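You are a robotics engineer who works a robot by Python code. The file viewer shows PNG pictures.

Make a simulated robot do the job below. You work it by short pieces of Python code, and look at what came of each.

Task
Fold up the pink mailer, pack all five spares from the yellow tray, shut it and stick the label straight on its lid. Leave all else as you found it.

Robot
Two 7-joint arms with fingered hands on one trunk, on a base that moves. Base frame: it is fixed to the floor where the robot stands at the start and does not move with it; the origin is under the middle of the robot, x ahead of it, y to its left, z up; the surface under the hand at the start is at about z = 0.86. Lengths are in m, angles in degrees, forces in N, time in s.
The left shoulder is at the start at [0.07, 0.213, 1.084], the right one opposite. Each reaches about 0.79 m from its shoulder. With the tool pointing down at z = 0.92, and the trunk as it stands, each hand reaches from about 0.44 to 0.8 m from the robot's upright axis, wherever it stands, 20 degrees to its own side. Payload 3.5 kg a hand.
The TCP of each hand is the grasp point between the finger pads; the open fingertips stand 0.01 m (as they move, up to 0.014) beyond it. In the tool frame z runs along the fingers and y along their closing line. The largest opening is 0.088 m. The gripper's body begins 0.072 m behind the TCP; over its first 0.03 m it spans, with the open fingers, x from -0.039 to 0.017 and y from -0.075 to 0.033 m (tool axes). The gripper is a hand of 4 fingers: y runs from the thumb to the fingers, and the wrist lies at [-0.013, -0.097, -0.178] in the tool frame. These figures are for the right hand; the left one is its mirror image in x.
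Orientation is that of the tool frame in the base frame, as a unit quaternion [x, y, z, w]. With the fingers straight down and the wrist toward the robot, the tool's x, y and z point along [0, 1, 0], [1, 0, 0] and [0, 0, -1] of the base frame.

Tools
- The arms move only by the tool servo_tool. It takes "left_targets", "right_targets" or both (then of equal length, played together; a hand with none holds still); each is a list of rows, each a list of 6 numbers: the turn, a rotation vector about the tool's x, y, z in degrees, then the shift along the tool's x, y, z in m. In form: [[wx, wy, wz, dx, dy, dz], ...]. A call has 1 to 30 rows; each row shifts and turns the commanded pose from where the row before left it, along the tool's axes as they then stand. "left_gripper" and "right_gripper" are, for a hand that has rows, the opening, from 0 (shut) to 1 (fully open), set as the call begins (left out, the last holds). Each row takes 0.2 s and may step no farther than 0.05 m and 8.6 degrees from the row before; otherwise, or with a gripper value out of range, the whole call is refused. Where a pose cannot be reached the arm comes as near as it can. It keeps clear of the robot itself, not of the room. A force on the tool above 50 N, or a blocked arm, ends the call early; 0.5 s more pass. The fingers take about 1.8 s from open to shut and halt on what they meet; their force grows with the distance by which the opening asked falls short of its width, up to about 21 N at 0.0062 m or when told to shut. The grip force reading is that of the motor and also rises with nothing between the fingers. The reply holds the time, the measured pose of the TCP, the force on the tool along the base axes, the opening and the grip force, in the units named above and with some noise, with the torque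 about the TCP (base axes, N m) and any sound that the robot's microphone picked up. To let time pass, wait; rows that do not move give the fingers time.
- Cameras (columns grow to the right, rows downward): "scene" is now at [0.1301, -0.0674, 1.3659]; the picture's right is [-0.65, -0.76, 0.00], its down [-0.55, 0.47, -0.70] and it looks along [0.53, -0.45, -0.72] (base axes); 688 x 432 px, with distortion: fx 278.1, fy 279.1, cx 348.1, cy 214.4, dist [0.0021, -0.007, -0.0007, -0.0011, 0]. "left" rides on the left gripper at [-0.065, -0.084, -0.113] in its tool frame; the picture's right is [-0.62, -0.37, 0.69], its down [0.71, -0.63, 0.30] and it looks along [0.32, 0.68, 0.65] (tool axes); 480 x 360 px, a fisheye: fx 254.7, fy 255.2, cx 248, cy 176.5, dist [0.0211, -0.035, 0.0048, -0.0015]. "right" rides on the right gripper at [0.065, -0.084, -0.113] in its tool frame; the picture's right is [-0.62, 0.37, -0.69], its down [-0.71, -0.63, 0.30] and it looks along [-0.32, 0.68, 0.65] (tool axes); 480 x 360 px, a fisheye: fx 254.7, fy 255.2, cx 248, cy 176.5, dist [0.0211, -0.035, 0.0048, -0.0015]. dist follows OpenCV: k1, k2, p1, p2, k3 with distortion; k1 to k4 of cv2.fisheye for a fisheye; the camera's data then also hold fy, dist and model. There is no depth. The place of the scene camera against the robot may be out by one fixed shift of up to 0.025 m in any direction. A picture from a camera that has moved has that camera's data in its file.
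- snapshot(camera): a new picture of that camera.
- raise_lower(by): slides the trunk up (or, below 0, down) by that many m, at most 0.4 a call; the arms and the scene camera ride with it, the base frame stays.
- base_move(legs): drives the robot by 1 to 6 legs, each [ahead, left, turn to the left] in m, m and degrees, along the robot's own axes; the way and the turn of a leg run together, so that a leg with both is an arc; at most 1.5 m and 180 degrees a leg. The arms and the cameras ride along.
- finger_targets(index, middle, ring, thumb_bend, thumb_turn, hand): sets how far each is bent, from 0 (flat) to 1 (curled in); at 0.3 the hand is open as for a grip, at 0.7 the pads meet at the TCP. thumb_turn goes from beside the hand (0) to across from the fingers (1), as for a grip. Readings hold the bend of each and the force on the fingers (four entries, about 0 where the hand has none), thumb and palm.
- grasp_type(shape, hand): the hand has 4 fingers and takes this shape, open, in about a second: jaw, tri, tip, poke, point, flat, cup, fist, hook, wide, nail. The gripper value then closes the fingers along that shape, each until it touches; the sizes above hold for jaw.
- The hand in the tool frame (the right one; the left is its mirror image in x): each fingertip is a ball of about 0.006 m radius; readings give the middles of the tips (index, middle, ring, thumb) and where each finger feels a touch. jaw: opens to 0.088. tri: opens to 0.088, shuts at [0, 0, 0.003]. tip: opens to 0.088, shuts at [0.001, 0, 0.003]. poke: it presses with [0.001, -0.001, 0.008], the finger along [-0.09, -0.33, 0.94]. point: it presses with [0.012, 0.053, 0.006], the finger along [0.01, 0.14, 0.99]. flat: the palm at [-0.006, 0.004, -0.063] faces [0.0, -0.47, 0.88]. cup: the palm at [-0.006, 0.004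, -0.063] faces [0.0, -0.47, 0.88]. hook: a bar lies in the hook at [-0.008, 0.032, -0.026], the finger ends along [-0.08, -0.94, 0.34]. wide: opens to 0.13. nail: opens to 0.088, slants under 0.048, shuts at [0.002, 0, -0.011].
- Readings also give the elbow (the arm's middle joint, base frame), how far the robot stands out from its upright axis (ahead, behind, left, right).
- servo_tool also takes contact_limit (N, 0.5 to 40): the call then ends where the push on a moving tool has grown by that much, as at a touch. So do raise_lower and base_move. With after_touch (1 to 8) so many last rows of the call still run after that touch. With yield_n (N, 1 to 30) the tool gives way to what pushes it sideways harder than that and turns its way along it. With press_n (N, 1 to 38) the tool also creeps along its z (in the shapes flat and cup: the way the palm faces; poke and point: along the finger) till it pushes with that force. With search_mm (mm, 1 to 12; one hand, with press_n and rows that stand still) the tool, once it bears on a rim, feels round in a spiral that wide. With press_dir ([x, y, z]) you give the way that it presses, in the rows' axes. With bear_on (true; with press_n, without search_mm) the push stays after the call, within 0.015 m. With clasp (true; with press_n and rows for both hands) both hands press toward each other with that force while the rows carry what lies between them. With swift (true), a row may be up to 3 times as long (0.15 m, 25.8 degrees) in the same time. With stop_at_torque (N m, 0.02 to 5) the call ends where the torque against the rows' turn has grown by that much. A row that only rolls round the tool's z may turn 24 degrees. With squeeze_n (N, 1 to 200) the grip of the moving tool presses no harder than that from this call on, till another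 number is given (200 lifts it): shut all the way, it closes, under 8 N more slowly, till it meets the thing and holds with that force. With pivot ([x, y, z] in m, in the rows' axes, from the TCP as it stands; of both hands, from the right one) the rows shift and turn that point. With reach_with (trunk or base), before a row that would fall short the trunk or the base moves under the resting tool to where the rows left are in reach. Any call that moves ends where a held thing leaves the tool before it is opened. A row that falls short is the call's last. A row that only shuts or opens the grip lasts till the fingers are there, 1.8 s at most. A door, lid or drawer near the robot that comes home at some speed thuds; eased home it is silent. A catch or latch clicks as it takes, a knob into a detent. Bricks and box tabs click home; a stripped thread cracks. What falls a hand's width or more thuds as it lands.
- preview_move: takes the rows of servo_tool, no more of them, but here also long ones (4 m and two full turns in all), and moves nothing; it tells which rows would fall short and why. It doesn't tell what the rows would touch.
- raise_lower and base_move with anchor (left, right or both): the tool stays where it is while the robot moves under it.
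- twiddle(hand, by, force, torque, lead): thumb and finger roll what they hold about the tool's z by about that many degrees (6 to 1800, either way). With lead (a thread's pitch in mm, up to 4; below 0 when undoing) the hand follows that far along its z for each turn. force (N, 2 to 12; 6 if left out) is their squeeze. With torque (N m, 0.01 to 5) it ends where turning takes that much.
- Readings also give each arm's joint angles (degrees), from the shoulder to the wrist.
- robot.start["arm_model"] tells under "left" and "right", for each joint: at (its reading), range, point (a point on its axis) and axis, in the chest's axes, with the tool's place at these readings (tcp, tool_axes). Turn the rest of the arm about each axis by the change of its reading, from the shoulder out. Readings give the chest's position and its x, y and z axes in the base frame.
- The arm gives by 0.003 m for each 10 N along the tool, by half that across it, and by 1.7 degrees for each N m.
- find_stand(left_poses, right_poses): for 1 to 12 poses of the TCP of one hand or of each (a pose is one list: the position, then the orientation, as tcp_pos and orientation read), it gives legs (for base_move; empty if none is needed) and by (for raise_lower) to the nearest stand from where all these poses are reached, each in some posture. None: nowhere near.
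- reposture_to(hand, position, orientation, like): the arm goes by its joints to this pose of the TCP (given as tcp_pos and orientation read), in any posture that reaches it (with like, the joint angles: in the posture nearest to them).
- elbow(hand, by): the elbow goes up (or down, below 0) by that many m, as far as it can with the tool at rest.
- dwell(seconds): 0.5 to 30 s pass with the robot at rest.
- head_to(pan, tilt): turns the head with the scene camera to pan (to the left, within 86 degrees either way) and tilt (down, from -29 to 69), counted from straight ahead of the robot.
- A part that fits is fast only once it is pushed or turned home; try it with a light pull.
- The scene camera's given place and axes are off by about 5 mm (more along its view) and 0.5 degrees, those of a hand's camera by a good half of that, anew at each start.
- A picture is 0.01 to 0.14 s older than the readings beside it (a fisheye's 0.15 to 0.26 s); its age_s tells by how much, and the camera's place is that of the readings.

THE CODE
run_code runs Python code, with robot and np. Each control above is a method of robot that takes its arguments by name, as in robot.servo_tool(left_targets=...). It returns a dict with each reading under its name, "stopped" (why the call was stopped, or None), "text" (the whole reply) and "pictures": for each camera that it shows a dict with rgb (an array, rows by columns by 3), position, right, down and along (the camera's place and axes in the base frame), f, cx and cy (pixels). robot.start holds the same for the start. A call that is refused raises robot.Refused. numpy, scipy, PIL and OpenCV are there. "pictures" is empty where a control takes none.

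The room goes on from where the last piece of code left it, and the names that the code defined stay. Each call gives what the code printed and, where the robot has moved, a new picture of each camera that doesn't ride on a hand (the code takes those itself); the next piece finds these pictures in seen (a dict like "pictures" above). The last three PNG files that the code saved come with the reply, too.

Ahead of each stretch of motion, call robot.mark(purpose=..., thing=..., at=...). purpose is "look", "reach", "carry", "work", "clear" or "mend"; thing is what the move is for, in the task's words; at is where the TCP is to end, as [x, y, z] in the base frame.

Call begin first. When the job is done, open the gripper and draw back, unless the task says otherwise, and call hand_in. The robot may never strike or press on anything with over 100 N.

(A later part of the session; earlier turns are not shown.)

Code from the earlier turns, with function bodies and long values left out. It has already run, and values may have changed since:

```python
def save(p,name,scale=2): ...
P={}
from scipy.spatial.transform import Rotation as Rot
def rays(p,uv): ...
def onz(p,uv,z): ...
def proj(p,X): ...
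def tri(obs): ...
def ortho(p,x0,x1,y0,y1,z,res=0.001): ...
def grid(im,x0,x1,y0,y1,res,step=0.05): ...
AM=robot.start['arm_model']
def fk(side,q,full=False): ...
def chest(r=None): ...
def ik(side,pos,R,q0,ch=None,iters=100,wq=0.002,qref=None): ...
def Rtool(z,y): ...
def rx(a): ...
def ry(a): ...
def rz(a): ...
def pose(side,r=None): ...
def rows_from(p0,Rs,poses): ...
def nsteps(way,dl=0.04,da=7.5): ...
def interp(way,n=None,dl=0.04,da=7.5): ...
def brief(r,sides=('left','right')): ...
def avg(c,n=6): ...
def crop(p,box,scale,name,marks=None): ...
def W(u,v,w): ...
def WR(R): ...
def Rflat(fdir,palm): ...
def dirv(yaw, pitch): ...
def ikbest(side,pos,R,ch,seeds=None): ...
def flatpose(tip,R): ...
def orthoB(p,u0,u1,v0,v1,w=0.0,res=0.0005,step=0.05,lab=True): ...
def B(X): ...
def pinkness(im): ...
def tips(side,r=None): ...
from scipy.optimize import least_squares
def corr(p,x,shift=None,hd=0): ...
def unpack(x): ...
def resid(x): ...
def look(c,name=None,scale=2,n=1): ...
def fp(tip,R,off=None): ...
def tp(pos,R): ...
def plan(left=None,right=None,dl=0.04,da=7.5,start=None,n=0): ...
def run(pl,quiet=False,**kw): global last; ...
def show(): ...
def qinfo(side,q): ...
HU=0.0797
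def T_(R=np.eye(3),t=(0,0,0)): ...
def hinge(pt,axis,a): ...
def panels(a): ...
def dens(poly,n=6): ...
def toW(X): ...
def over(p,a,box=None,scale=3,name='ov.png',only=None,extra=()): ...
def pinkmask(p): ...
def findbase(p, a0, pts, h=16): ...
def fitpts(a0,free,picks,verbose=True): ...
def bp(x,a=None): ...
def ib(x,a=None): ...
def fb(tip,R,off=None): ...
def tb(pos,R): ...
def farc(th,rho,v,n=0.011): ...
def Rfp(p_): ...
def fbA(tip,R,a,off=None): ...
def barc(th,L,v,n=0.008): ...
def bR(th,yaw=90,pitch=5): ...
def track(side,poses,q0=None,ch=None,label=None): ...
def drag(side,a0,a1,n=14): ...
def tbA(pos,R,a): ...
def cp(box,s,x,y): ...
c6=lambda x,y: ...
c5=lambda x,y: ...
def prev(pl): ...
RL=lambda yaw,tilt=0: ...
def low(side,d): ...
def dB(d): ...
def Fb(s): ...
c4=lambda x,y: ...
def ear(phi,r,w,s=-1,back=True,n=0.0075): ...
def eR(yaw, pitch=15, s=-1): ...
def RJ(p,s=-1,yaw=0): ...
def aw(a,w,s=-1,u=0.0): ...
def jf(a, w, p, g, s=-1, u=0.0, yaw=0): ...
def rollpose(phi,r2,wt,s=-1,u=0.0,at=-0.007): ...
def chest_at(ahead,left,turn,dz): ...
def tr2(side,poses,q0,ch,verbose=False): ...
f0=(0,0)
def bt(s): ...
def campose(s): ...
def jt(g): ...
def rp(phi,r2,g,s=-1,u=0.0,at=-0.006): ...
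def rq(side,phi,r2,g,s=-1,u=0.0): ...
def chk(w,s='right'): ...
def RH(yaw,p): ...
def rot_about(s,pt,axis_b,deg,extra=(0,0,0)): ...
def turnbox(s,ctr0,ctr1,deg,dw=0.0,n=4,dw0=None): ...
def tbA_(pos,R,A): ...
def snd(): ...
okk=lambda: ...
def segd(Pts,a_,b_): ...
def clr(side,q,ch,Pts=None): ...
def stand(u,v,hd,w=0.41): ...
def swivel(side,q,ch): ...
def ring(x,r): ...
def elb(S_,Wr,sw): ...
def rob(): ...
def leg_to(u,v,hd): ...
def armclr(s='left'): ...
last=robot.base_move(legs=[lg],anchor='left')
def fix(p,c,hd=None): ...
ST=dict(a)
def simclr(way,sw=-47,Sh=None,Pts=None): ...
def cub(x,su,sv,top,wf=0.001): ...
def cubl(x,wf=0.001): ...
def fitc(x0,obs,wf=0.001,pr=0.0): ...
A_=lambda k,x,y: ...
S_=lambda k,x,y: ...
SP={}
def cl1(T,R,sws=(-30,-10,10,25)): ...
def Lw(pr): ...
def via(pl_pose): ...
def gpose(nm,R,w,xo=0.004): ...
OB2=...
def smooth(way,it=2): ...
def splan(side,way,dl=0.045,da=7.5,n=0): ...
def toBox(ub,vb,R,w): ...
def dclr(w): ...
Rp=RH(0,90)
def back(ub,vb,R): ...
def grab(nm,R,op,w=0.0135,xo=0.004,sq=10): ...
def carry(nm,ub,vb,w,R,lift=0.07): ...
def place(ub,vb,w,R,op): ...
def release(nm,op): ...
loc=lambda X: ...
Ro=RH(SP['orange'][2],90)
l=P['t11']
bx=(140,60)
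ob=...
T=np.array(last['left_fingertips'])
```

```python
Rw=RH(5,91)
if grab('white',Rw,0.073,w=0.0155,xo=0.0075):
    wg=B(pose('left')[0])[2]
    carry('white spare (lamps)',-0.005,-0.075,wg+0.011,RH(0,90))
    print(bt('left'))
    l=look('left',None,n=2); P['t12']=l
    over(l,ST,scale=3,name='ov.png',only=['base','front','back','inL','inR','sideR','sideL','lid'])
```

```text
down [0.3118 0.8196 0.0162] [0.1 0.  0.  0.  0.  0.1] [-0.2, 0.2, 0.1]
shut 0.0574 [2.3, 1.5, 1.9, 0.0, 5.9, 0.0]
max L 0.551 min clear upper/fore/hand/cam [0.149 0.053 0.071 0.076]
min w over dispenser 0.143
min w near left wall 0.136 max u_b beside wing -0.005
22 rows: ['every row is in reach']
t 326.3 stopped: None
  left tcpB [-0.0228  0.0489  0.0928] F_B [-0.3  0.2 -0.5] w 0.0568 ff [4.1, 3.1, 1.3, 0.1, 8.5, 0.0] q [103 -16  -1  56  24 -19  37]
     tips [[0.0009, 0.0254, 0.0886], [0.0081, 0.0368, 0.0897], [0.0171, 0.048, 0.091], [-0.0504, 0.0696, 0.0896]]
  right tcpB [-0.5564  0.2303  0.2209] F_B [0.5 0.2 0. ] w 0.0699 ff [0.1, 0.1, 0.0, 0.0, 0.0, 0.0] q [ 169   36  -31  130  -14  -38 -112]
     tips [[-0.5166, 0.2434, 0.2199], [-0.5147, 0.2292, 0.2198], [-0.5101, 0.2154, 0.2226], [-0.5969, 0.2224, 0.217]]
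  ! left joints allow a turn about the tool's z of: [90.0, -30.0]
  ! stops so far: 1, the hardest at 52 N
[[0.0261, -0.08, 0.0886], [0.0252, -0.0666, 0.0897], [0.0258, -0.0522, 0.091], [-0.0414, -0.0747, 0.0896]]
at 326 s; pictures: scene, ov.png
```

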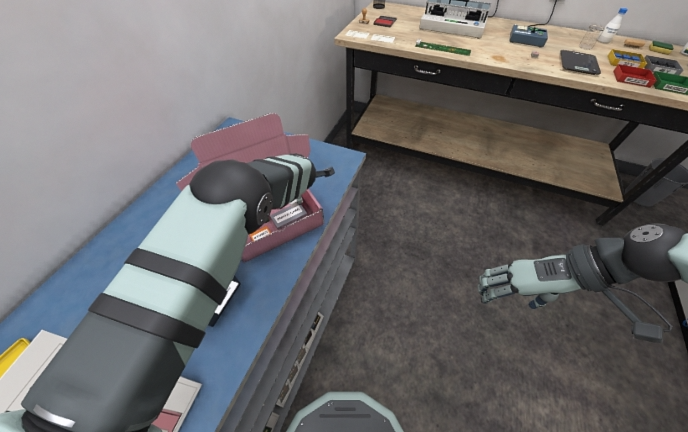

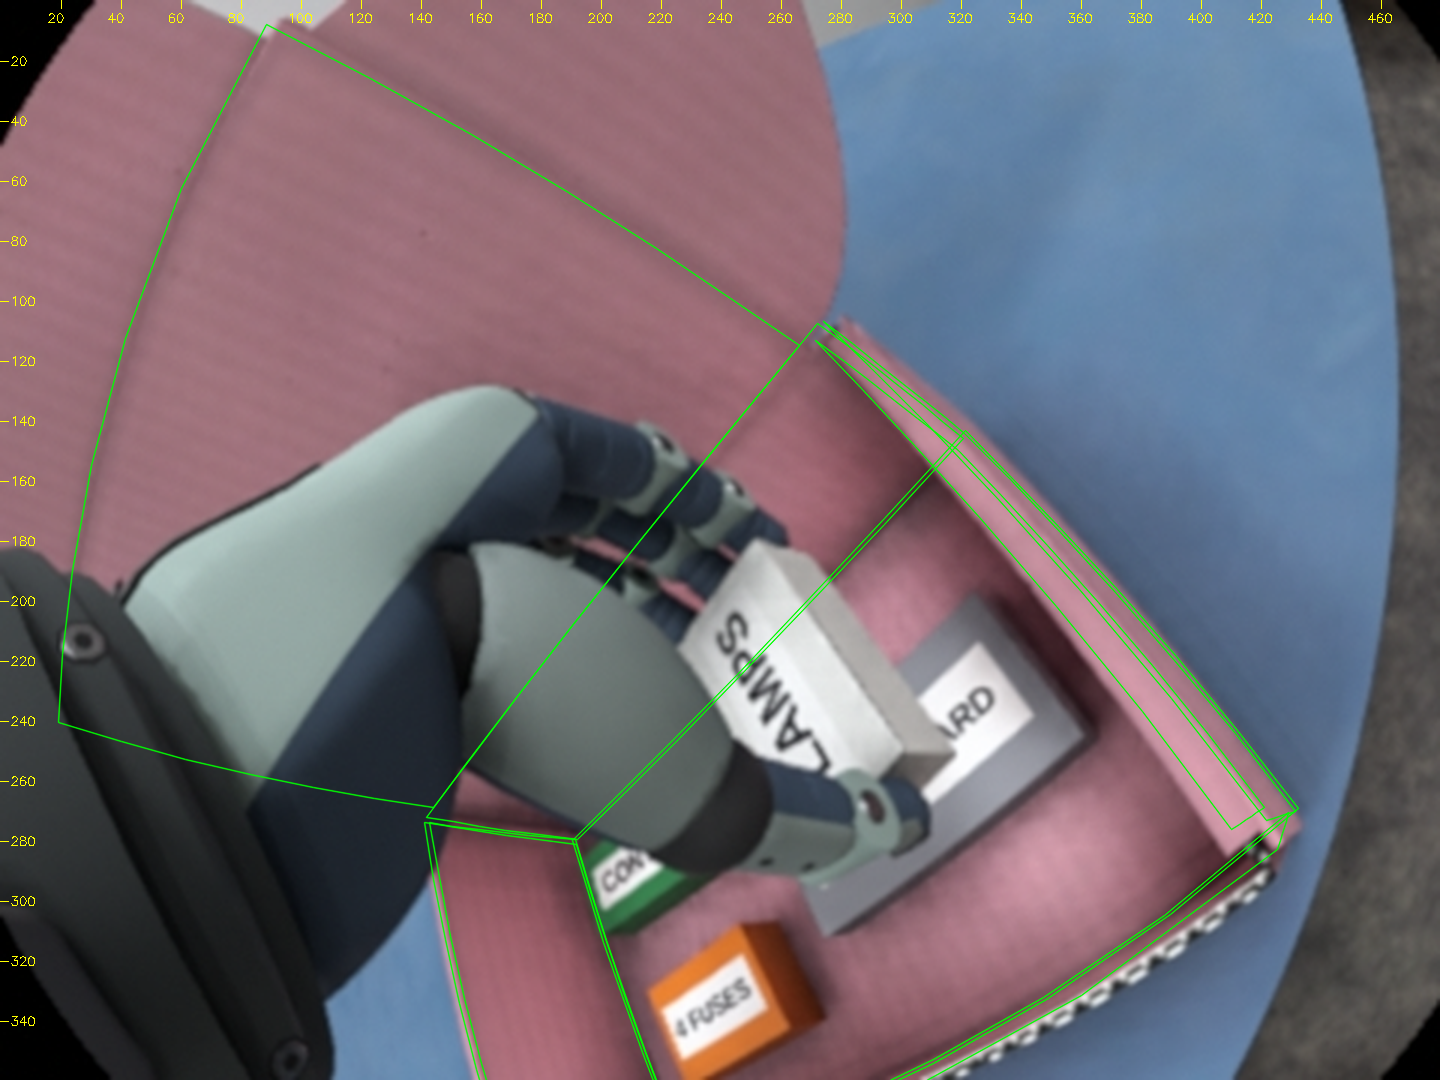

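```python
if place(-0.005,-0.076,0.027,Rp,0):
    pb=ib(B(pose('left')[0])).ravel()
    if pb[2]>0.0295 and last['left_ft_force'][2]<1.5: run(plan(left=[tb((-0.005,-0.076,0.0272),Rp)]),quiet=True); print(ib(B(pose('left')[0])).round(4),last['left_ft_force'])
    release('white spare (lamps)',0.07)
Rb=ry(6)@RH(SP['blue'][2]-90,90)
way=back(-0.005,-0.07,Rp)[:2]+[tp((0.17,0.35,0.15),RH(-36,94)),tp((0.29,0.46,0.135),ry(6)@RH(-42,94)),tp((0.29,0.62,0.115),ry(12)@RH(-60,92)),gpose('blue',ry(10)@RH(SP['blue'][2]-90,90),0.10,0.007),gpose('blue',Rb,0.06,0.007)]
pl,w=splan('left',way); o=simclr(w,sw=5); dclr(w); o2=simclr(w,sw=-30)
prev(pl); prev(plan(left=w[1:]+[gpose('blue',Rb,0.018,0.007)],dl=0.05))
print(tr2('left',interp(w+[gpose('blue',Rb,0.018,0.007)],dl=0.05),last['left_joint angles'],chest())[2][-8:])
```

```text
4 rows: ['every row is in reach']
set [-0.0048 -0.0765  0.0295] [-0.6, 0.1, 5.2] None
max L 0.563 min clear upper/fore/hand/cam [0.156 0.073 0.078 0.05 ]
min w over dispenser 0.143
min w near left wall 0.135 max u_b beside wing -0.004
max L 0.563 min clear upper/fore/hand/cam [0.146 0.056 0.078 0.05 ]
20 rows: ['every row is in reach']
19 rows: ['every row is in reach']
[array([143,  44, -45,  95, -21,  -7, -25]), array([140,  48, -55,  88, -36, -11, -28]), array([135,  53, -63,  82, -52, -14, -30]), array([129,  60, -70,  74, -68, -14, -32]), array([121,  66, -74,  67, -82, -11, -36]), array([135,  73, -83,  67, -82, -19, -49]), array([130,  79, -79,  66, -82, -16, -59]), array([110,  85, -51,  61, -74, -19, -62])]
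at 330 s; pictures: scene
```

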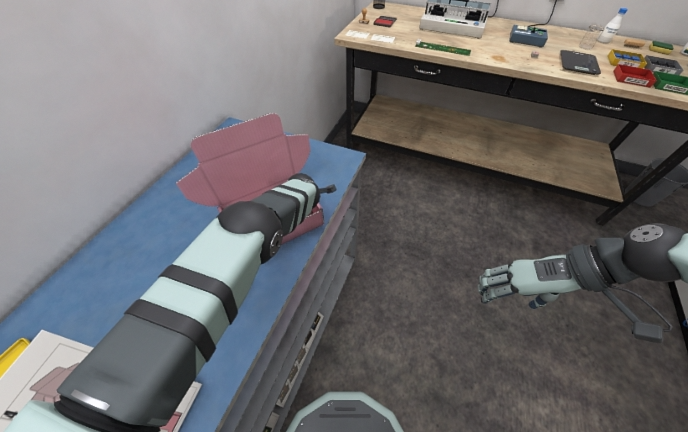

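```python
print(AM['left']['range'])
ch=chest()
def fam(pr,side='left',ch=None,Pts=None):
    ch=ch or chest(); out={}
    rg=np.array(AM[side]['range']); rs=np.random.RandomState(0)
    for i in range(25):
        q0=rg[:,0]+(rg[:,1]-rg[:,0])*rs.uniform(0.1,0.9,7)
        q,e,ea=ik(side,pr[0],pr[1],q0,ch,wq=0.0005,iters=60)
        if e<0.002 and ea<1: out[int(round(swivel(side,q,ch)/8)*8)]=(q.round().astype(int).tolist(),clr(side,q,ch,Pts).round(3).tolist())
    for k in sorted(out): print('  ',k,*out[k])
for R in (Rb,ry(6)@RH(-70,90),RH(-79,90),ry(15)@RH(-79,90),RH(10.7,108)):
    print('--'); fam(gpose('blue',R,0.018,0.007))
```

```text
[[-66.0, 170.0], [-23.0, 147.0], [-147.0, 147.0], [2.0, 144.0], [-84.0, 84.0], [-115.0, 115.0], [-172.0, 172.0]]
--
   -40 [84, 119, 48, 76, 18, -41, -123] [0.094, 0.017, 0.12, 0.083]
   -32 [69, 113, 45, 77, -8, -42, -107] [0.11, 0.031, 0.12, 0.083]
   -24 [63, 110, 44, 76, -17, -41, -101] [0.113, 0.034, 0.12, 0.083]
   -16 [55, 106, 43, 75, -30, -39, -92] [0.113, 0.039, 0.12, 0.083]
   -8 [39, 101, 45, 71, -47, -35, -81] [0.106, 0.042, 0.12, 0.083]
   0 [26, 98, 51, 69, -56, -31, -75] [0.099, 0.043, 0.12, 0.083]
   8 [113, 85, -54, 62, -74, -19, -62] [0.077, 0.039, 0.12, 0.083]
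   16 [86, 84, -34, 59, -79, -14, -59] [0.068, 0.037, 0.12, 0.083]
   24 [76, 82, -28, 57, -82, -10, -56] [0.062, 0.035, 0.12, 0.083]
--
   -48 [86, 123, 50, 81, 20, -33, -118] [0.097, 0.006, 0.106, 0.072]
   -40 [74, 118, 48, 82, 2, -34, -107] [0.112, 0.018, 0.106, 0.072]
   -32 [68, 115, 47, 82, -8, -34, -101] [0.118, 0.024, 0.106, 0.072]
   -24 [62, 113, 46, 82, -16, -33, -96] [0.122, 0.028, 0.106, 0.072]
   -16 [42, 105, 49, 79, -37, -29, -82] [0.122, 0.037, 0.106, 0.072]
   -8 [41, 105, 49, 79, -38, -29, -81] [0.121, 0.037, 0.106, 0.072]
   0 [3, 99, 69, 74, -57, -21, -69] [0.108, 0.04, 0.106, 0.072]
   8 [-11, 98, 80, 73, -61, -19, -66] [0.104, 0.04, 0.106, 0.072]
   16 [119, 82, -62, 69, -72, -11, -59] [0.088, 0.039, 0.106, 0.072]
   24 [93, 79, -46, 66, -79, -4, -55] [0.075, 0.036, 0.106, 0.072]
   32 [84, 78, -41, 65, -82, 0, -53] [0.067, 0.034, 0.106, 0.072]
--
   -48 [85, 123, 49, 82, 16, -34, -127] [0.1, 0.005, 0.103, 0.074]
   -40 [78, 120, 47, 82, 5, -35, -120] [0.109, 0.012, 0.103, 0.074]
   -32 [68, 116, 45, 82, -10, -35, -111] [0.118, 0.021, 0.103, 0.074]
   -16 [46, 106, 45, 79, -38, -30, -93] [0.121, 0.033, 0.103, 0.074]
   -8 [37, 103, 48, 78, -45, -28, -89] [0.118, 0.035, 0.103, 0.074]
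   0 [21, 100, 56, 76, -54, -24, -83] [0.111, 0.037, 0.103, 0.074]
   16 [116, 83, -60, 69, -74, -10, -70] [0.085, 0.036, 0.103, 0.074]
   24 [86, 79, -41, 65, -82, -2, -65] [0.069, 0.032, 0.103, 0.074]
--
   -40 [84, 112, 43, 67, 18, -52, -117] [0.082, 0.03, 0.147, 0.096]
   -32 [75, 108, 41, 68, -3, -53, -102] [0.092, 0.038, 0.147, 0.096]
   -24 [66, 104, 35, 66, -26, -51, -86] [0.093, 0.042, 0.147, 0.096]
   -16 [64, 100, 28, 62, -43, -48, -74] [0.085, 0.043, 0.147, 0.096]
   -8 [92, 93, -16, 52, -65, -41, -57] [0.064, 0.037, 0.147, 0.096]
--
   -112 [-42, 40, -113, 90, 82, 46, -61] [0.029, -0.041, 0.064, 0.095]
   -80 [-64, 50, -120, 93, 66, 30, -49] [0.045, -0.036, 0.064, 0.095]
   -48 [76, 117, 64, 98, 41, 15, -31] [0.111, 0.011, 0.064, 0.095]
   -40 [63, 114, 69, 98, 35, 12, -26] [0.129, 0.017, 0.064, 0.095]
   -32 [42, 112, 79, 99, 25, 10, -20] [0.148, 0.024, 0.064, 0.095]
   -16 [17, 111, 92, 100, 15, 8, -12] [0.16, 0.029, 0.064, 0.095]
   0 [-24, 115, 112, 100, -4, 7, 0] [0.165, 0.033, 0.064, 0.095]
   24 [123, 57, -58, 99, -24, 9, 14] [0.147, 0.032, 0.064, 0.095]
   32 [120, 56, -58, 99, -26, 10, 16] [0.144, 0.031, 0.064, 0.095]
   40 [111, 53, -57, 98, -33, 12, 21] [0.131, 0.029, 0.064, 0.095]
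   48 [98, 47, -59, 97, -44, 16, 28] [0.102, 0.022, 0.064, 0.095]
   64 [86, 42, -62, 96, -54, 21, 36] [0.066, 0.009, 0.064, 0.095]
   72 [75, 38, -66, 94, -63, 27, 42] [0.035, -0.009, 0.064, 0.095]
   176 [5, 13, -89, 99, 30, 94, -162] [0.034, -0.039, 0.064, 0.095]
at 330 s; pictures: none, as the robot has not moved
```

```python
Rb=ry(7)@RH(-73,90)
way=back(-0.005,-0.07,Rp)[:2]+[tp((0.17,0.35,0.15),RH(-36,94)),tp((0.29,0.46,0.135),ry(6)@RH(-42,94)),tp((0.29,0.62,0.115),ry(12)@RH(-56,92)),gpose('blue',ry(10)@RH(-72,90),0.10,0.007),gpose('blue',Rb,0.062,0.007)]
pl,w=splan('left',way); o=simclr(w,sw=5)
robot.mark(purpose='reach',thing='blue spare (relays)',at=gpose('blue',Rb,0.019,0.007)[0].tolist())
if prev(pl):
    r_=pl['left_targets']
    run(dict(left_targets=r_[:3]),quiet=True)
    run(dict(left_targets=r_[3:]),left_gripper=0.086/0.13)
armclr()
l=look('left',None,n=2); P['t13']=l
crop(l,(140,60,480,360),4,'ov.png',[x for k in ('blue',) for x in cubl(SP[k],0.002)])
```

```text
max L 0.563 min clear upper/fore/hand/cam [0.161 0.07  0.078 0.042]
20 rows: ['every row is in reach']
t 334.7 stopped: None
  left tcpB [0.2262 0.7179 0.0539] F_B [0.1 0.  0.3] w 0.0879 ff [0.0, 0.1, 0.0, 0.0, 0.1, 0.0] q [148  79 -88  72 -72 -18 -61]
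     tips [[0.2352, 0.6692, 0.0505], [0.2488, 0.6728, 0.047], [0.2628, 0.6771, 0.0485], [0.2115, 0.7659, 0.0547]]
  right tcpB [-0.5547  0.2323  0.2211] F_B [ 0.7 -0.2  0.5] w 0.0699 ff [0.1, 0.1, 0.1, 0.0, 0.0, 0.0] q [ 168   36  -31  130  -14  -38 -112]
     tips [[-0.5149, 0.2453, 0.2201], [-0.513, 0.2311, 0.22], [-0.5084, 0.2174, 0.2228], [-0.5952, 0.2243, 0.2172]]
  ! left joints allow a turn about the tool's z of: [20.0, -300.0]
  ! stops so far: 1, the hardest at 52 N
rob [ -0.399   0.631 -69.703] chest w 0.414 elbow [0.109 0.727 0.438] swivel 14 clear [0.114 0.06  0.105 0.063]
at 335 s; pictures: scene, ov.png
```

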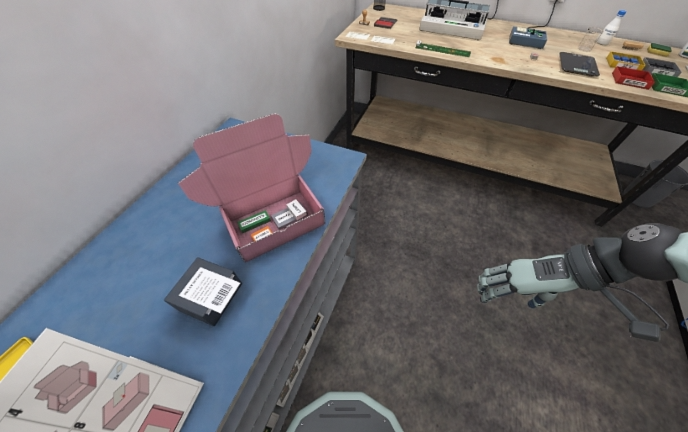

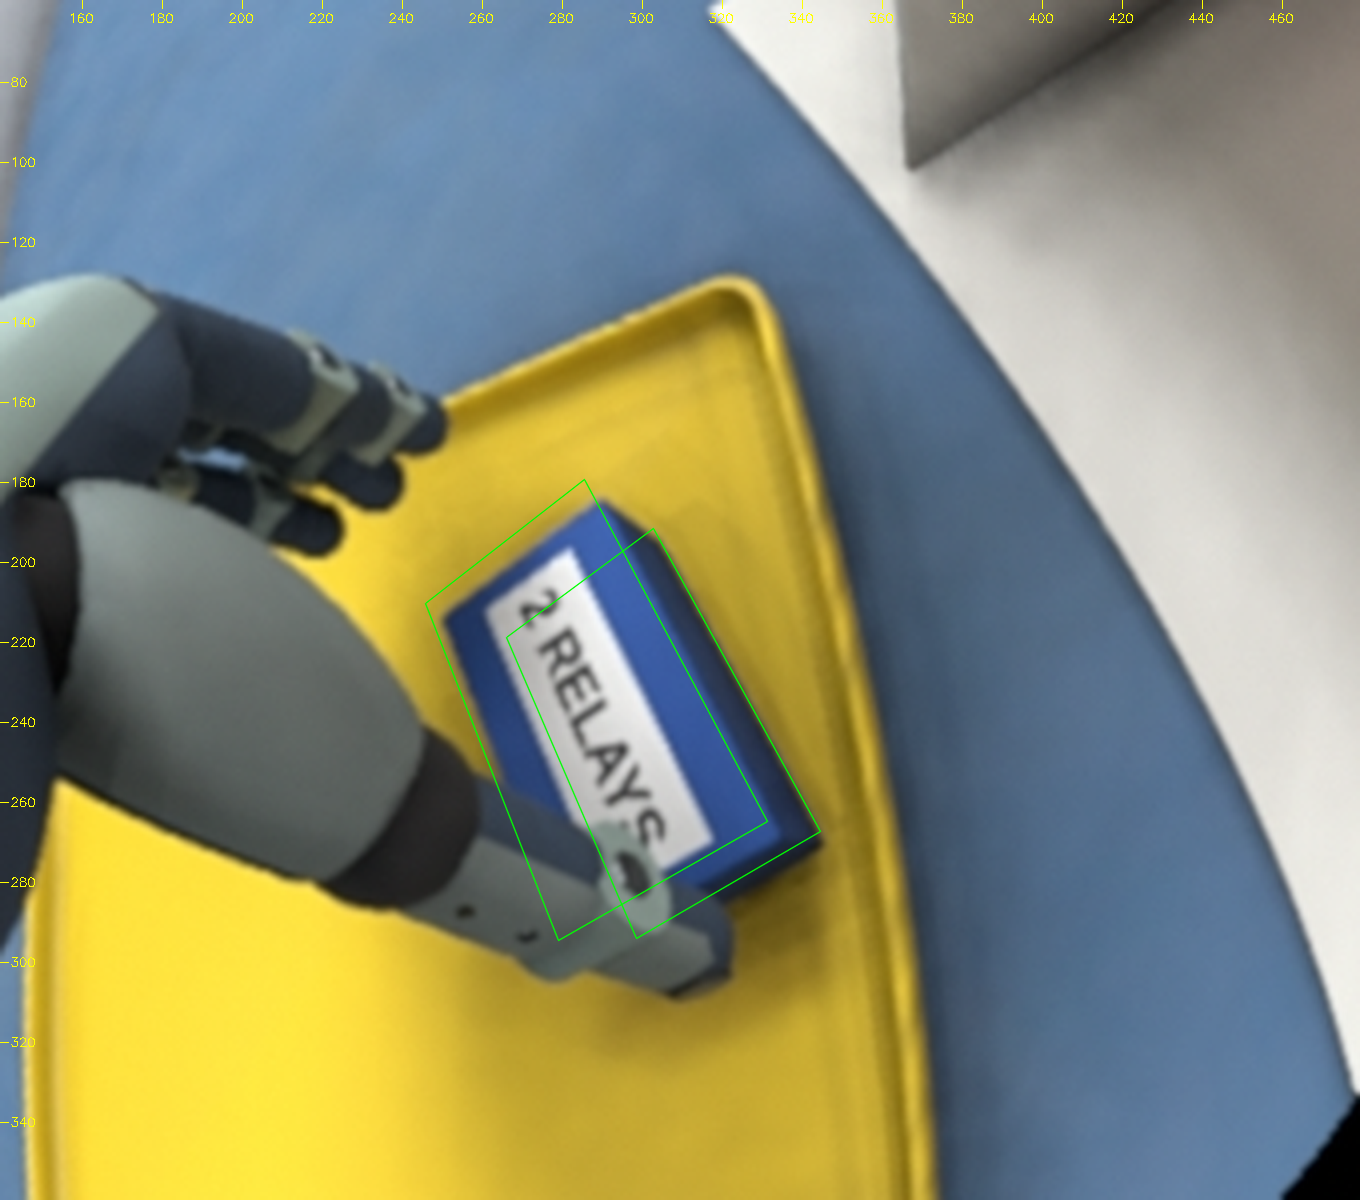

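```python
l=P['t13']; bx=(140,60)
ob=OB2['blue']+[(l,k,np.array(cp(bx,4,x,y))) for k,x,y in [((-1,-1,1),603,498),((1,-1,1),442,619),((-1,1,1),781,836),((-1,1,0),824,843),((-1,-1,0),655,535)]]
SP['blue']=fitc(SP['blue'],ob,0.002)
p_,R_=gpose('blue',Rb,0.017,0.006); g=SP['blue']
print([(rz(-g[2])@(x-[g[0],g[1],0])).round(4) for x in B(p_+np.array(last['left_fingertips'])@R_.T)])
prev(plan(left=[(p_,R_)],dl=0.01))
```

```text
[ 0.2305  0.7211 10.5339  0.0401  0.0711  0.0202] res 1.7
[array([-0.0059, -0.0502,  0.0135]), array([ 0.0082, -0.0491,  0.01  ]), array([ 0.0226, -0.0474,  0.0115]), array([-0.0116,  0.0492,  0.0179])]
4 rows: ['every row is in reach']
at 335 s; pictures: scene
```

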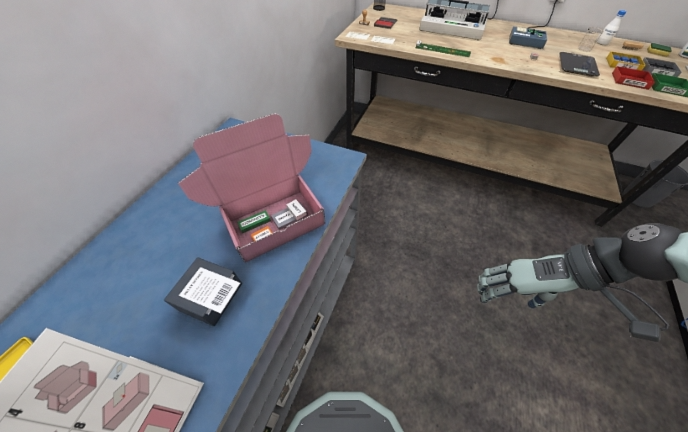

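```python
Rb=ry(5)@RH(-77,88.5)
p_,R_=gpose('blue',Rb,0.016,0.007); g=SP['blue']
print([(rz(-g[2])@(x-[g[0],g[1],0])).round(4) for x in B(p_+np.array(last['left_fingertips'])@R_.T)])
o=simclr([pose('left'),(p_,R_)],sw=14)
if o[:,1:].min()>0.03 and prev(plan(left=[(p_,R_)],dl=0.01)) and grab('blue',Rb,0.086,w=0.016,xo=0.007):
    armclr()
    p0,R0=pose('left'); wg=B(p0)[2]
    Rq=rz(77)@Rb
    way=[(p0+[0,0,0.07],ry(3)@R0),tp((0.29,0.62,0.115),ry(12)@RH(-56,92)),tp((0.29,0.46,0.135),ry(6)@RH(-42,94)),tp((0.17,0.35,0.15),RH(-36,94)),tb((-0.012,0.14,0.14),Rq),tb((-0.004,-0.029,0.125),Rq),tb((-0.004,-0.029,0.09),Rq)]
    pl,w=splan('left',way); o=simclr(w,sw=10); dclr(w)
    robot.mark(purpose='carry',thing='blue spare (relays)',at=tb((-0.004,-0.029,wg+0.013),Rq)[0].tolist())
    if o[:,1:].min()>0.03 and prev(pl): run(pl)
    print(bt('left'))
    l=look('left',None,n=2); P['t14']=l
    over(l,ST,scale=3,name='ov.png',only=['base','front','back','inL','inR','sideR','sideL','lid'])
```

```text
[array([-0.0102, -0.0498,  0.0144]), array([ 0.0041, -0.0498,  0.0114]), array([ 0.0186, -0.049 ,  0.0133]), array([-0.0093,  0.0498,  0.0148])]
max L 0.491 min clear upper/fore/hand/cam [0.12  0.053 0.109 0.069]
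4 rows: ['every row is in reach']
down [0.2242 0.7197 0.0188] [0.  0.  0.1 0.1 0.1 0. ] [-0.3, -0.5, 0.4]
shut 0.0722 [0.0, 0.8, 0.1, 0.0, 0.7, 0.0]
rob [ -0.399   0.631 -69.703] chest w 0.415 elbow [0.107 0.746 0.408] swivel 9 clear [0.086 0.04  0.115 0.081]
max L 0.514 min clear upper/fore/hand/cam [0.139 0.064 0.078 0.052]
min w over dispenser 0.143
min w near left wall 0.134 max u_b beside wing -0.004
19 rows: ['every row is in reach']
t 343.0 stopped: None
  left tcpB [0.0063 0.0835 0.0903] F_B [-0.3  0.2 -1.2] w 0.0698 ff [1.9, 3.1, 1.8, 0.0, 6.8, 0.0] q [110 -12  -1  73  18  -5  40]
     tips [[0.0318, 0.0575, 0.0872], [0.0403, 0.0694, 0.0855], [0.0491, 0.0799, 0.0886], [-0.0282, 0.1076, 0.0865]]
  right tcpB [-0.5564  0.2307  0.2212] F_B [-0.2  0.1 -0.1] w 0.0699 ff [0.0, 0.0, 0.1, 0.0, 0.0, 0.1] q [ 169   36  -31  130  -14  -38 -112]
     tips [[-0.5165, 0.2437, 0.2204], [-0.5147, 0.2295, 0.2202], [-0.5101, 0.2157, 0.223], [-0.5969, 0.2229, 0.2172]]
  ! left joints allow a turn about the tool's z of: [90.0, -50.0]
  ! stops so far: 1, the hardest at 52 N
[[0.0321, -0.0359, 0.0872], [0.0319, -0.0213, 0.0855], [0.0329, -0.0076, 0.0886], [-0.0459, -0.0309, 0.0865]]
at 343 s; pictures: scene, ov.png
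```

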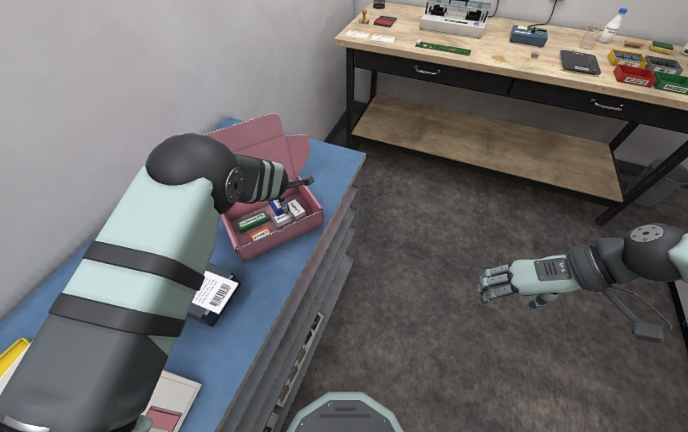

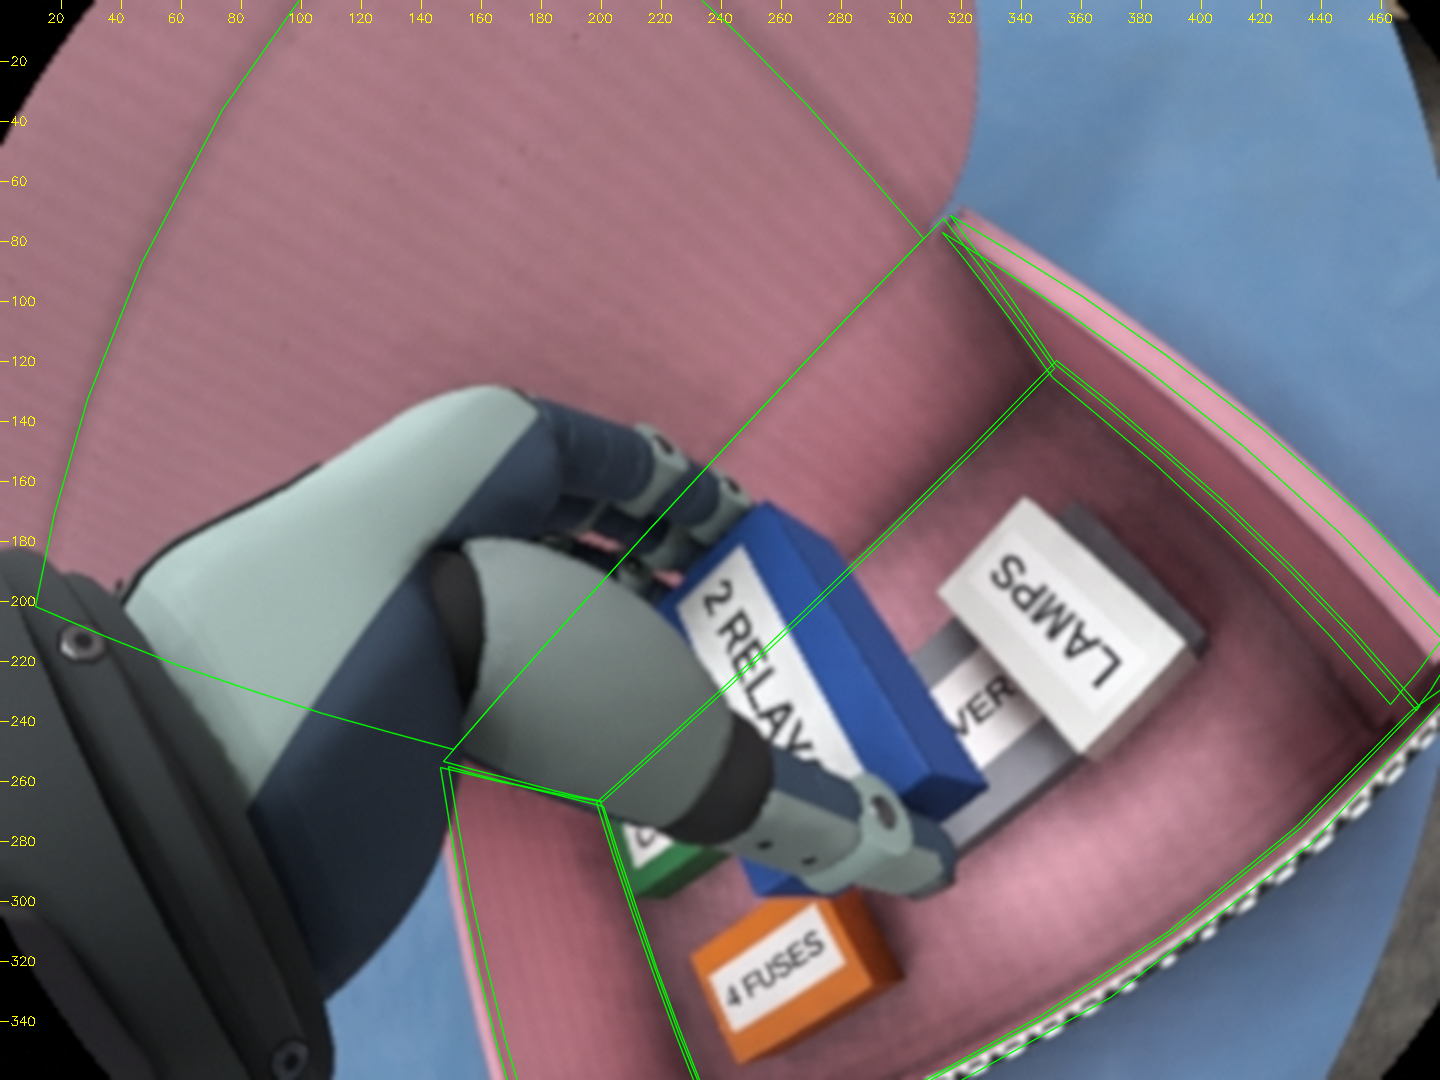

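```python
l=P['t14']
ob=[((1,-1,1),766,502),((-1,-1,1),922,765),((-1,-1,0),988,787),((-1,1,1),757,897),((1,1,1),655,604),((1,-1,0),838,548)]
def cb(x,k): return x[:3]+Rot.from_rotvec(x[3:]).apply([k[0]*0.0355,k[1]*0.02,(k[2]-0.5)*0.021])
f=lambda x:np.concatenate([proj(l,toW(bp(cb(x,k))))[0]-cp(f0,3,a_,b_) for k,a_,b_ in ob])
s=least_squares(f,[-0.006,-0.022,0.085,0,0,0],x_scale=[.001]*3+[.02]*3); print(s.x[:3].round(4),np.degrees(s.x[3:]).round(1),s.fun.round(1))
print('tcp',ib(B(pose('left')[0])).round(4))
print('white',[ib(B(onz(l,cp(f0,3,x,y),W(0,0,0.031)[2]))).round(4) for x,y in [(937,593),(1083,753),(1025,496),(1185,640)]])
```

```text
[-0.0038 -0.0237  0.0862] [ 0.2  3.4 -1. ] [ 3.  -0.9  1.7  0.5 -1.4 -0.2 -1.8 -1.   0.3  4.8 -1.9 -3.2]
tcp [-0.0038 -0.03    0.0903]
white [array([[ 0.0271, -0.0484,  0.031 ]]), array([[-0.0336, -0.0538,  0.031 ]]), array([[ 0.0299, -0.0837,  0.031 ]]), array([[-0.0297, -0.0885,  0.031 ]])]
at 343 s; pictures: none, as the robot has not moved
```

```python
if place(-0.004,-0.028,0.0305,Rq,0):
    pb=ib(B(pose('left')[0])).ravel()
    if last['left_ft_force'][2]<1.5: run(plan(left=[tb((-0.004,-0.028,max(0.029,pb[2]-0.003)),Rq)]),quiet=True); print(ib(B(pose('left')[0])).round(4),last['left_ft_force'])
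    release('blue spare (relays)',0.082)
show()
l=look('left','t15',scale=2,n=1)
```

```text
4 rows: ['every row is in reach']
set [-0.0049 -0.0281  0.0333] [0.9, 0.3, 0.1] None
[-0.0044 -0.0269  0.0313] [-0.9, 1.1, 2.7]
t 347.2 stopped: None
  left tcpB [0.0073 0.0876 0.03  ] F_B [ 0.5 -0.3 -1.1] w 0.0845 ff [0.0, 0.0, 0.0, 0.0, 0.1, 0.0] q [ 99 -11  -2  65  19  -3  41]
     tips [[0.0414, 0.0559, 0.028], [0.0503, 0.0685, 0.0263], [0.0586, 0.0789, 0.0285], [-0.0329, 0.1158, 0.0278]]
  right tcpB [-0.5567  0.2304  0.221 ] F_B [-0.1 -0.1 -0.4] w 0.0699 ff [0.0, 0.0, 0.0, 0.0, 0.0, 0.1] q [ 169   36  -31  130  -14  -38 -112]
     tips [[-0.5168, 0.2433, 0.2202], [-0.5149, 0.2291, 0.22], [-0.5104, 0.2153, 0.2228], [-0.5971, 0.2226, 0.217]]
  ! left joints allow a turn about the tool's z of: [80.0, -40.0]
  ! stops so far: 1, the hardest at 52 N
at 347 s; pictures: scene, t15.png
```

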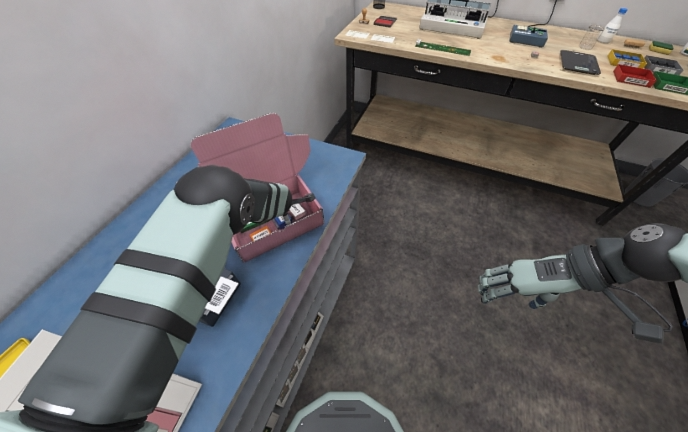

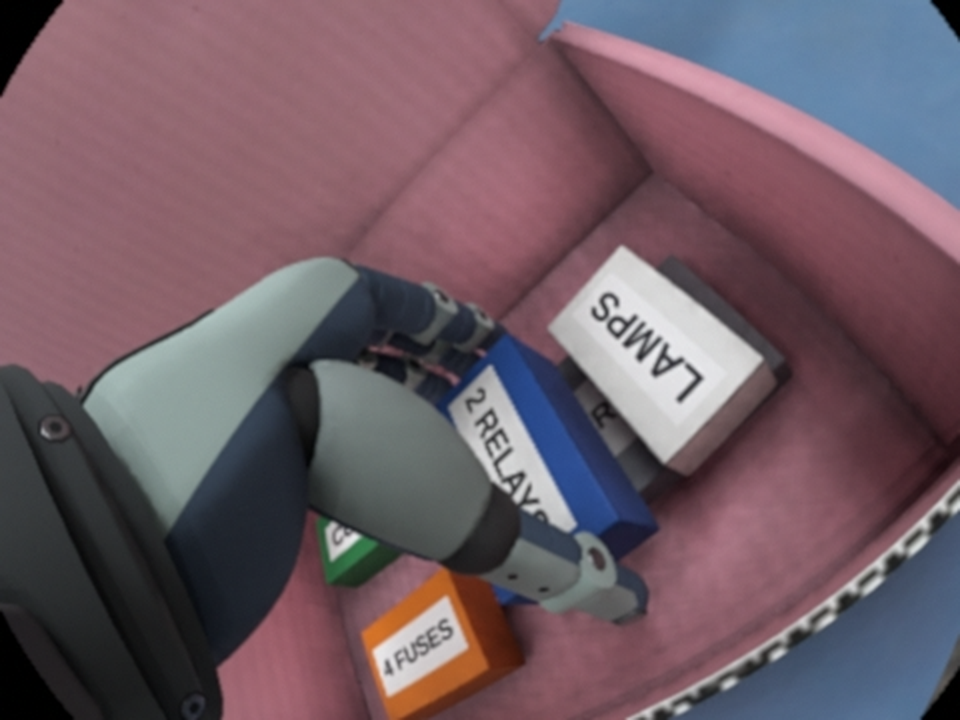

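```python
def hingeH(a=None):
    a=a or ST; t=np.radians(a['back']); return np.array([HU+0.0775*np.cos(t),0,-0.001+0.0775*np.sin(t)])
def lidR(th): return ry(-th)   # lid frame: +z along the lid, -x its inner normal
def wingpt(s,th,ph,a,d):
    p=np.radians(ph); return hingeH()+lidR(th)@np.array([-d*np.sin(p),s*(0.1145+d*np.cos(p)),a])
def wingR_(s,phh,be,thh=0):
    p=np.radians(phh); b=np.radians(be)
    z0=np.array([np.sin(p),-s*np.cos(p),0]); y=np.array([np.cos(p),s*np.sin(p),0]); z=z0*np.cos(b)+np.array([0,0,-np.sin(b)])
    return lidR(thh)@np.stack([np.cross(y,z),y,z],1)
def wingpose(s,th,ph,phh,be,thh=0,a=0.112,d=0.052,back=0.0):
    R=wingR_(s,phh,be,thh); T=wingpt(s,th,ph,a,d)-R@np.array([-s*0.002,0,0.003+back]); return tb(T,R)
print(HU,hingeH(),lidR(30)@[0,0,1])
def wingway(s,be,thh=20,ph0=15,ph1=62,th1=44):
    w=[wingpose(s,0,0,ph0,be,back=0.045),wingpose(s,0,0,ph0,be)]
    for ph in np.linspace(0,94,9)[1:]: w.append(wingpose(s,ph/94*6,ph,ph0+(ph1-ph0)*np.clip((ph-15)/79,0,1),be))
    for t in np.linspace(0,1,5)[1:]: w.append(wingpose(s,6+(th1-6)*t,94,ph1,be,thh*t))
    return w
for (u_,v_,hd,cw) in [(-0.42,0.43,-36,0.41),(-0.42,0.43,-36,0.33),(-0.41,0.36,-30,0.41)]:
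    ch=stand(u_,v_,hd,cw)
    for be in (30,45):
        for sd,s_ in (('left',1),('right',-1)):
            w=wingway(s_,be,thh=be-20)
            q0=ik(sd,*w[0],[110,35,-20,90,0,0,0] if s_>0 else [150,30,-20,110,0,0,-60],ch,wq=0.002)[0]
            wo,mg,qs=tr2(sd,w,q0,ch)
            print((u_,v_,hd,cw),be,sd,round(wo,1),round(mg),qs[0],qs[9],qs[-1],'sw',[round(swivel(sd,q,ch)) for q in (qs[0],qs[9],qs[-1])],np.min([clr(sd,q,ch) for q in qs],0).round(3) if s_>0 else '')
```

```text
0.0797 [0.0828 0.     0.0764] [-0.5    0.     0.866]
(-0.42, 0.43, -36, 0.41) 30 left 0.1 16 [115  42  18  88 -29   1   3] [ 67  39  89 115   7  87  -7] [ 89  20  37 114  -8  99  28] sw [-42, -96, -57] [0.027 0.037 0.105 0.17 ]
(-0.42, 0.43, -36, 0.41) 30 right 0.1 16 [113  46  24  89 -24   0  -1] [ 67  40  89 115   6  87  -7] [ 89  20  37 114  -8  99  28] sw [47, 96, 56] 
(-0.42, 0.43, -36, 0.41) 45 left 29.6 2 [125  34  14  93 -14   3   4] [111   8  50 106  75  40  89] [100 -21  19 106  82  51 143] sw [-34, -35, 2] [0.184 0.112 0.137 0.212]
(-0.42, 0.43, -36, 0.41) 45 right 29.8 2 [123  39  21  93  -8   3  -1] [111   9  51 107  75  40  90] [100 -21  19 107  82  50 144] sw [41, 37, -3] 
(-0.42, 0.43, -36, 0.33) 30 left 15.1 2 [129  43  17  94 -21  -3   7] [118  10  52 116  82  48 106] [116 -21  24 121  82  48 151] sw [-44, -35, 5] [0.112 0.052 0.105 0.171]
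(-0.42, 0.43, -36, 0.33) 30 right 15.3 2 [127  47  23  94 -15  -3   3] [118  10  51 116  82  47 106] [116 -21  24 122  82  47 152] sw [49, 34, -5] 
(-0.42, 0.43, -36, 0.33) 45 left 23.2 2 [137  33  14  95  -8  -4   9] [128   7  48 112  70  27  88] [117 -21  25 120  82  44 144] sw [-35, -28, 4] [0.163 0.099 0.141 0.216]
(-0.42, 0.43, -36, 0.33) 45 right 23.4 2 [136  39  21  95  -1  -4   4] [127   8  48 112  70  27  89] [117 -21  25 120  82  44 145] sw [42, 29, -4] 
(-0.41, 0.36, -30, 0.41) 30 left 0.1 14 [116  43  17  91 -31  -3  -2] [ 77  43  72 123  -8  85 -11] [ 95  14  26 121  -5 101  40] sw [-42, -87, -43] [0.051 0.061 0.107 0.172]
(-0.41, 0.36, -30, 0.41) 30 right 4.3 2 [124  55  15 111 -24  14 -10] [ 81  35  61 124 -24 104 -12] [ 81  23  45 121  -1 113  31] sw [50, 83, 70] 
(-0.41, 0.36, -30, 0.41) 45 left 39.6 2 [127  36  13  97 -17   0  -1] [113   9  49 117  75  44  93] [102 -21  17 115  82  57 147] sw [-36, -35, 6] [0.19  0.114 0.139 0.214]
(-0.41, 0.36, -30, 0.41) 45 right 52.7 2 [134  45  14 114  -6  17  -2] [117  -4  44 118  82  30 118] [106 -21  26 118  82  41 148] sw [43, 22, 2]
at 347 s; pictures: none, as the robot has not moved
```

```python
def standb(d,cw,vb=0,dh=0):
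    p=bp((-d,vb,0)); p=np.ravel(p); return stand(p[0],p[1],ST['yaw']+dh,cw),p[:2].round(3)
for d,cw in [(0.60,0.41),(0.64,0.41),(0.64,0.33),(0.67,0.36)]:
    ch,pp=standb(d,cw)
    for be,thh,ph1 in ((30,10,60),(25,0,60),(35,10,55),(30,10,42)):
        sd,s_='left',1
        w=wingway(s_,be,thh=thh,ph1=ph1); w=interp(w,dl=0.02,da=5)
        q0=ik(sd,*w[0],[110,35,10,80,0,0,0],ch,wq=0.002)[0]
        wo,mg,qs=tr2(sd,w,q0,ch)
        print(d,cw,pp,(be,thh,ph1),round(wo,1),round(mg),qs[0],qs[len(qs)*2//3],qs[-1],'sw',[round(swivel(sd,q,ch)) for q in (qs[0],qs[len(qs)*2//3],qs[-1])],np.min([clr(sd,q,ch) for q in qs],0).round(3))
```

```text
0.6 0.41 [-0.457  0.46 ] (30, 10, 60) 0.1 26 [103  38  31  73 -23  -4   5] [ 85  36  74 105  30  68  23] [ 89  21  38 106 -10  89  23] sw [-47, -76, -55] [0.067 0.057 0.111 0.175]
0.6 0.41 [-0.457  0.46 ] (25, 0, 60) 0.0 32 [ 99  39  33  71 -28  -5   6] [ 86  38  66 106   6  70  10] [ 85  29  48 108 -13  83  11] sw [-49, -75, -67] [0.074 0.042 0.106 0.164]
0.6 0.41 [-0.457  0.46 ] (35, 10, 55) 0.1 32 [107  36  29  75 -18  -3   4] [ 92  30  71 102  50  63  42] [ 92  25  41 108   1  83  25] sw [-44, -67, -55] [0.095 0.077 0.121 0.19 ]
0.6 0.41 [-0.457  0.46 ] (30, 10, 42) 0.0 22 [104  38  31  73 -23  -4   5] [ 98  37  49 106   0  54  10] [ 86  27  27 103 -62  63 -26] sw [-47, -61, -54] [0.086 0.063 0.114 0.178]
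0.64 0.41 [-0.489  0.484] (30, 10, 60) 0.0 34 [ 97  32  35  57 -23 -11   9] [91 31 67 94 28 60 27] [87 22 44 97 -8 81 20] sw [-48, -68, -58] [0.11  0.058 0.114 0.178]
0.64 0.41 [-0.489  0.484] (25, 0, 60) 0.0 39 [ 93  33  38  54 -27 -12  11] [88 33 64 95 12 63 17] [81 30 57 99 -6 76 11] sw [-52, -70, -71] [0.102 0.043 0.107 0.166]
0.64 0.41 [-0.489  0.484] (35, 10, 55) 0.0 40 [101  30  33  59 -18 -10   8] [95 26 65 93 41 56 38] [ 89  25  45 100   0  75  20] sw [-45, -62, -58] [0.123 0.077 0.126 0.197]
0.64 0.41 [-0.489  0.484] (30, 10, 42) 0.0 41 [ 97  32  35  57 -23 -11   9] [98 33 50 96  3 47 14] [ 88  27  32  96 -43  59 -11] sw [-48, -59, -53] [0.115 0.058 0.114 0.178]
0.64 0.33 [-0.489  0.484] (30, 10, 60) 0.1 20 [109  34  34  64 -16 -13  11] [107  27  62  98  48  51  49] [ 90  31  65 107  31  82  37] sw [-48, -57, -68] [0.079 0.044 0.114 0.178]
0.64 0.33 [-0.489  0.484] (25, 0, 60) 0.1 28 [106  35  36  63 -20 -13  12] [100  32  68 100  39  59  38] [ 80  36  81 108  31  79  24] sw [-51, -65, -82] [0.06  0.033 0.111 0.17 ]
0.64 0.33 [-0.489  0.484] (35, 10, 55) 0.0 29 [112  32  32  65 -11 -14  10] [112  22  58  97  52  44  54] [ 94  31  63 108  37  75  39] sw [-45, -50, -65] [0.088 0.06  0.122 0.191]
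0.64 0.33 [-0.489  0.484] (30, 10, 42) 0.0 35 [109  34  34  64 -16 -13  11] [111  34  52 102  19  43  25] [101  34  36 109 -28  61  -5] sw [-48, -57, -56] [0.095 0.044 0.112 0.178]
0.67 0.36 [-0.513  0.501] (30, 10, 60) 0.0 37 [ 98  28  39  47 -18 -19  13] [101  26  62  89  37  51  38] [89 26 55 98  9 77 25] sw [-51, -59, -64] [0.115 0.053 0.116 0.182]
0.67 0.36 [-0.513  0.501] (25, 0, 60) 0.0 41 [ 94  29  42  45 -22 -20  14] [96 29 65 91 26 56 29] [83 32 70 99 15 73 19] sw [-55, -65, -76] [0.1   0.038 0.111 0.169]
0.67 0.36 [-0.513  0.501] (35, 10, 55) 0.0 40 [102  27  35  49 -14 -19  12] [105  21  59  87  44  45  44] [93 28 55 99 17 70 27] sw [-46, -53, -61] [0.122 0.065 0.121 0.191]
0.67 0.36 [-0.513  0.501] (30, 10, 42) 0.0 44 [ 98  28  39  47 -18 -19  13] [105  30  50  92  12  40  21] [ 95  30  38  98 -26  56  -2] sw [-51, -55, -55] [0.119 0.053 0.117 0.182]
at 347 s; pictures: none, as the robot has not moved
```

```python
way=[tb((-0.004,-0.027,0.11),Rq),tb((-0.035,-0.01,0.19),RH(-25,70))]
pl,w=splan('left',way)
robot.mark(purpose='clear',thing='blue spare (relays)',at=way[-1][0].tolist())
if prev(pl): run(pl,quiet=True)
armclr()
tg=np.ravel(bp((-0.63,0,0))); print(tg); lg=leg_to(tg[0],tg[1],ST['yaw']); print(lg)
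# where the left hand rides
r0=rob(); pts=B(np.vstack([tips('left'),pose('left')[0]+pose('left')[1]@[0,0.062,-0.03],pose('left')[0]+pose('left')[1]@[0,0.033,-0.09],last['left_elbow']]))
loc_=(pts-[r0[0],r0[1],0])@rz(r0[2])
for t in np.linspace(0,1,6):
    dh=ST['yaw']-r0[2]; D=tg[:2]-r0[:2]; sc_=np.sin(np.radians(dh*t/2))/np.sin(np.radians(dh/2)); c=np.r_[r0[:2],0]+sc_*rz(dh*(t-1)/2)@np.r_[D,0]
    X=c+loc_@rz(r0[2]+dh*t).T; print(round(t,1),c[:2].round(3),'hand max u_b',ib(X[:-1])[:,0].max().round(3),'v_b',ib(X[:-1])[:,1].mean().round(3),'elbow',X[-1].round(3))
```

```text
6 rows: ['every row is in reach']
rob [ -0.399   0.631 -69.703] chest w 0.411 elbow [-0.138  0.394  0.574] swivel 8 clear [0.254 0.296 0.297 0.364]
[-0.4812  0.4776  0.    ]
[0.0739, -0.1598, 33.48]
0.0 [-0.399  0.631] hand max u_b 0.016 v_b -0.017 elbow [-0.138  0.394  0.574]
0.2 [-0.423  0.604] hand max u_b 0.03 v_b 0.024 elbow [-0.136  0.4    0.574]
0.4 [-0.443  0.575] hand max u_b 0.038 v_b 0.067 elbow [-0.134  0.406  0.574]
0.6 [-0.459  0.544] hand max u_b 0.042 v_b 0.111 elbow [-0.133  0.412  0.574]
0.8 [-0.472  0.512] hand max u_b 0.042 v_b 0.154 elbow [-0.133  0.418  0.574]
1.0 [-0.481  0.478] hand max u_b 0.036 v_b 0.198 elbow [-0.133  0.424  0.574]
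at 349 s; pictures: scene
```

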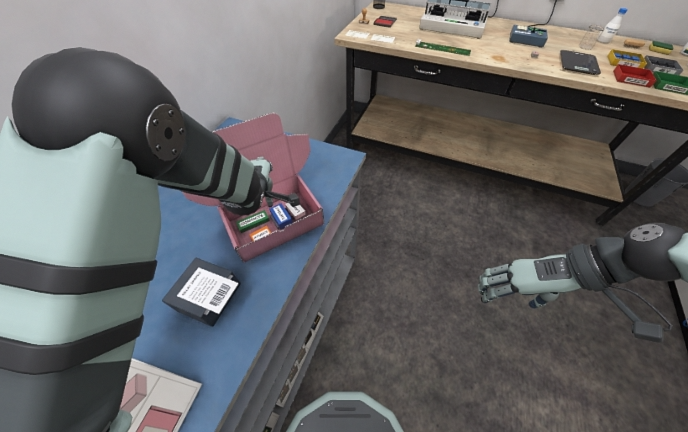

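```python
robot.mark(purpose='reach',thing='lid wings of the mailer',at=tb((0.0,0.2,0.19),Rq)[0].tolist())
last=robot.base_move(legs=[lg]); show(); armclr()
s=look('scene',None,n=4); P['s8b']=s
over(s,ST,box=(220,100,480,330),scale=5,name='ov.png')
```

```text
t 351.2 stopped: None
  left tcpB [0.1249 0.2665 0.1906] F_B [ 0.3  1.3 -0.1] w 0.0815 ff [0.1, 0.0, 0.0, 0.0, 0.0, 0.1] q [130 -10   2 105  13  30  21]
     tips [[0.1618, 0.241, 0.2038], [0.1688, 0.2549, 0.2035], [0.1751, 0.2665, 0.2074], [0.0855, 0.2869, 0.1731]]
  right tcpB [-0.3953  0.0569  0.2215] F_B [-0.4  0.4  0.5] w 0.0699 ff [0.0, 0.0, 0.0, 0.1, 0.0, 0.1] q [ 169   36  -31  130  -14  -38 -111]
     tips [[-0.3691, 0.0897, 0.2206], [-0.3598, 0.0789, 0.2205], [-0.3484, 0.0699, 0.2233], [-0.4247, 0.0281, 0.2175]]
  ! stops so far: 1, the hardest at 52 N
rob [ -0.483   0.479 -36.303] chest w 0.411 elbow [-0.138  0.424  0.577] swivel 8 clear [0.345 0.19  0.187 0.261]
at 351 s; pictures: scene, ov.png
```

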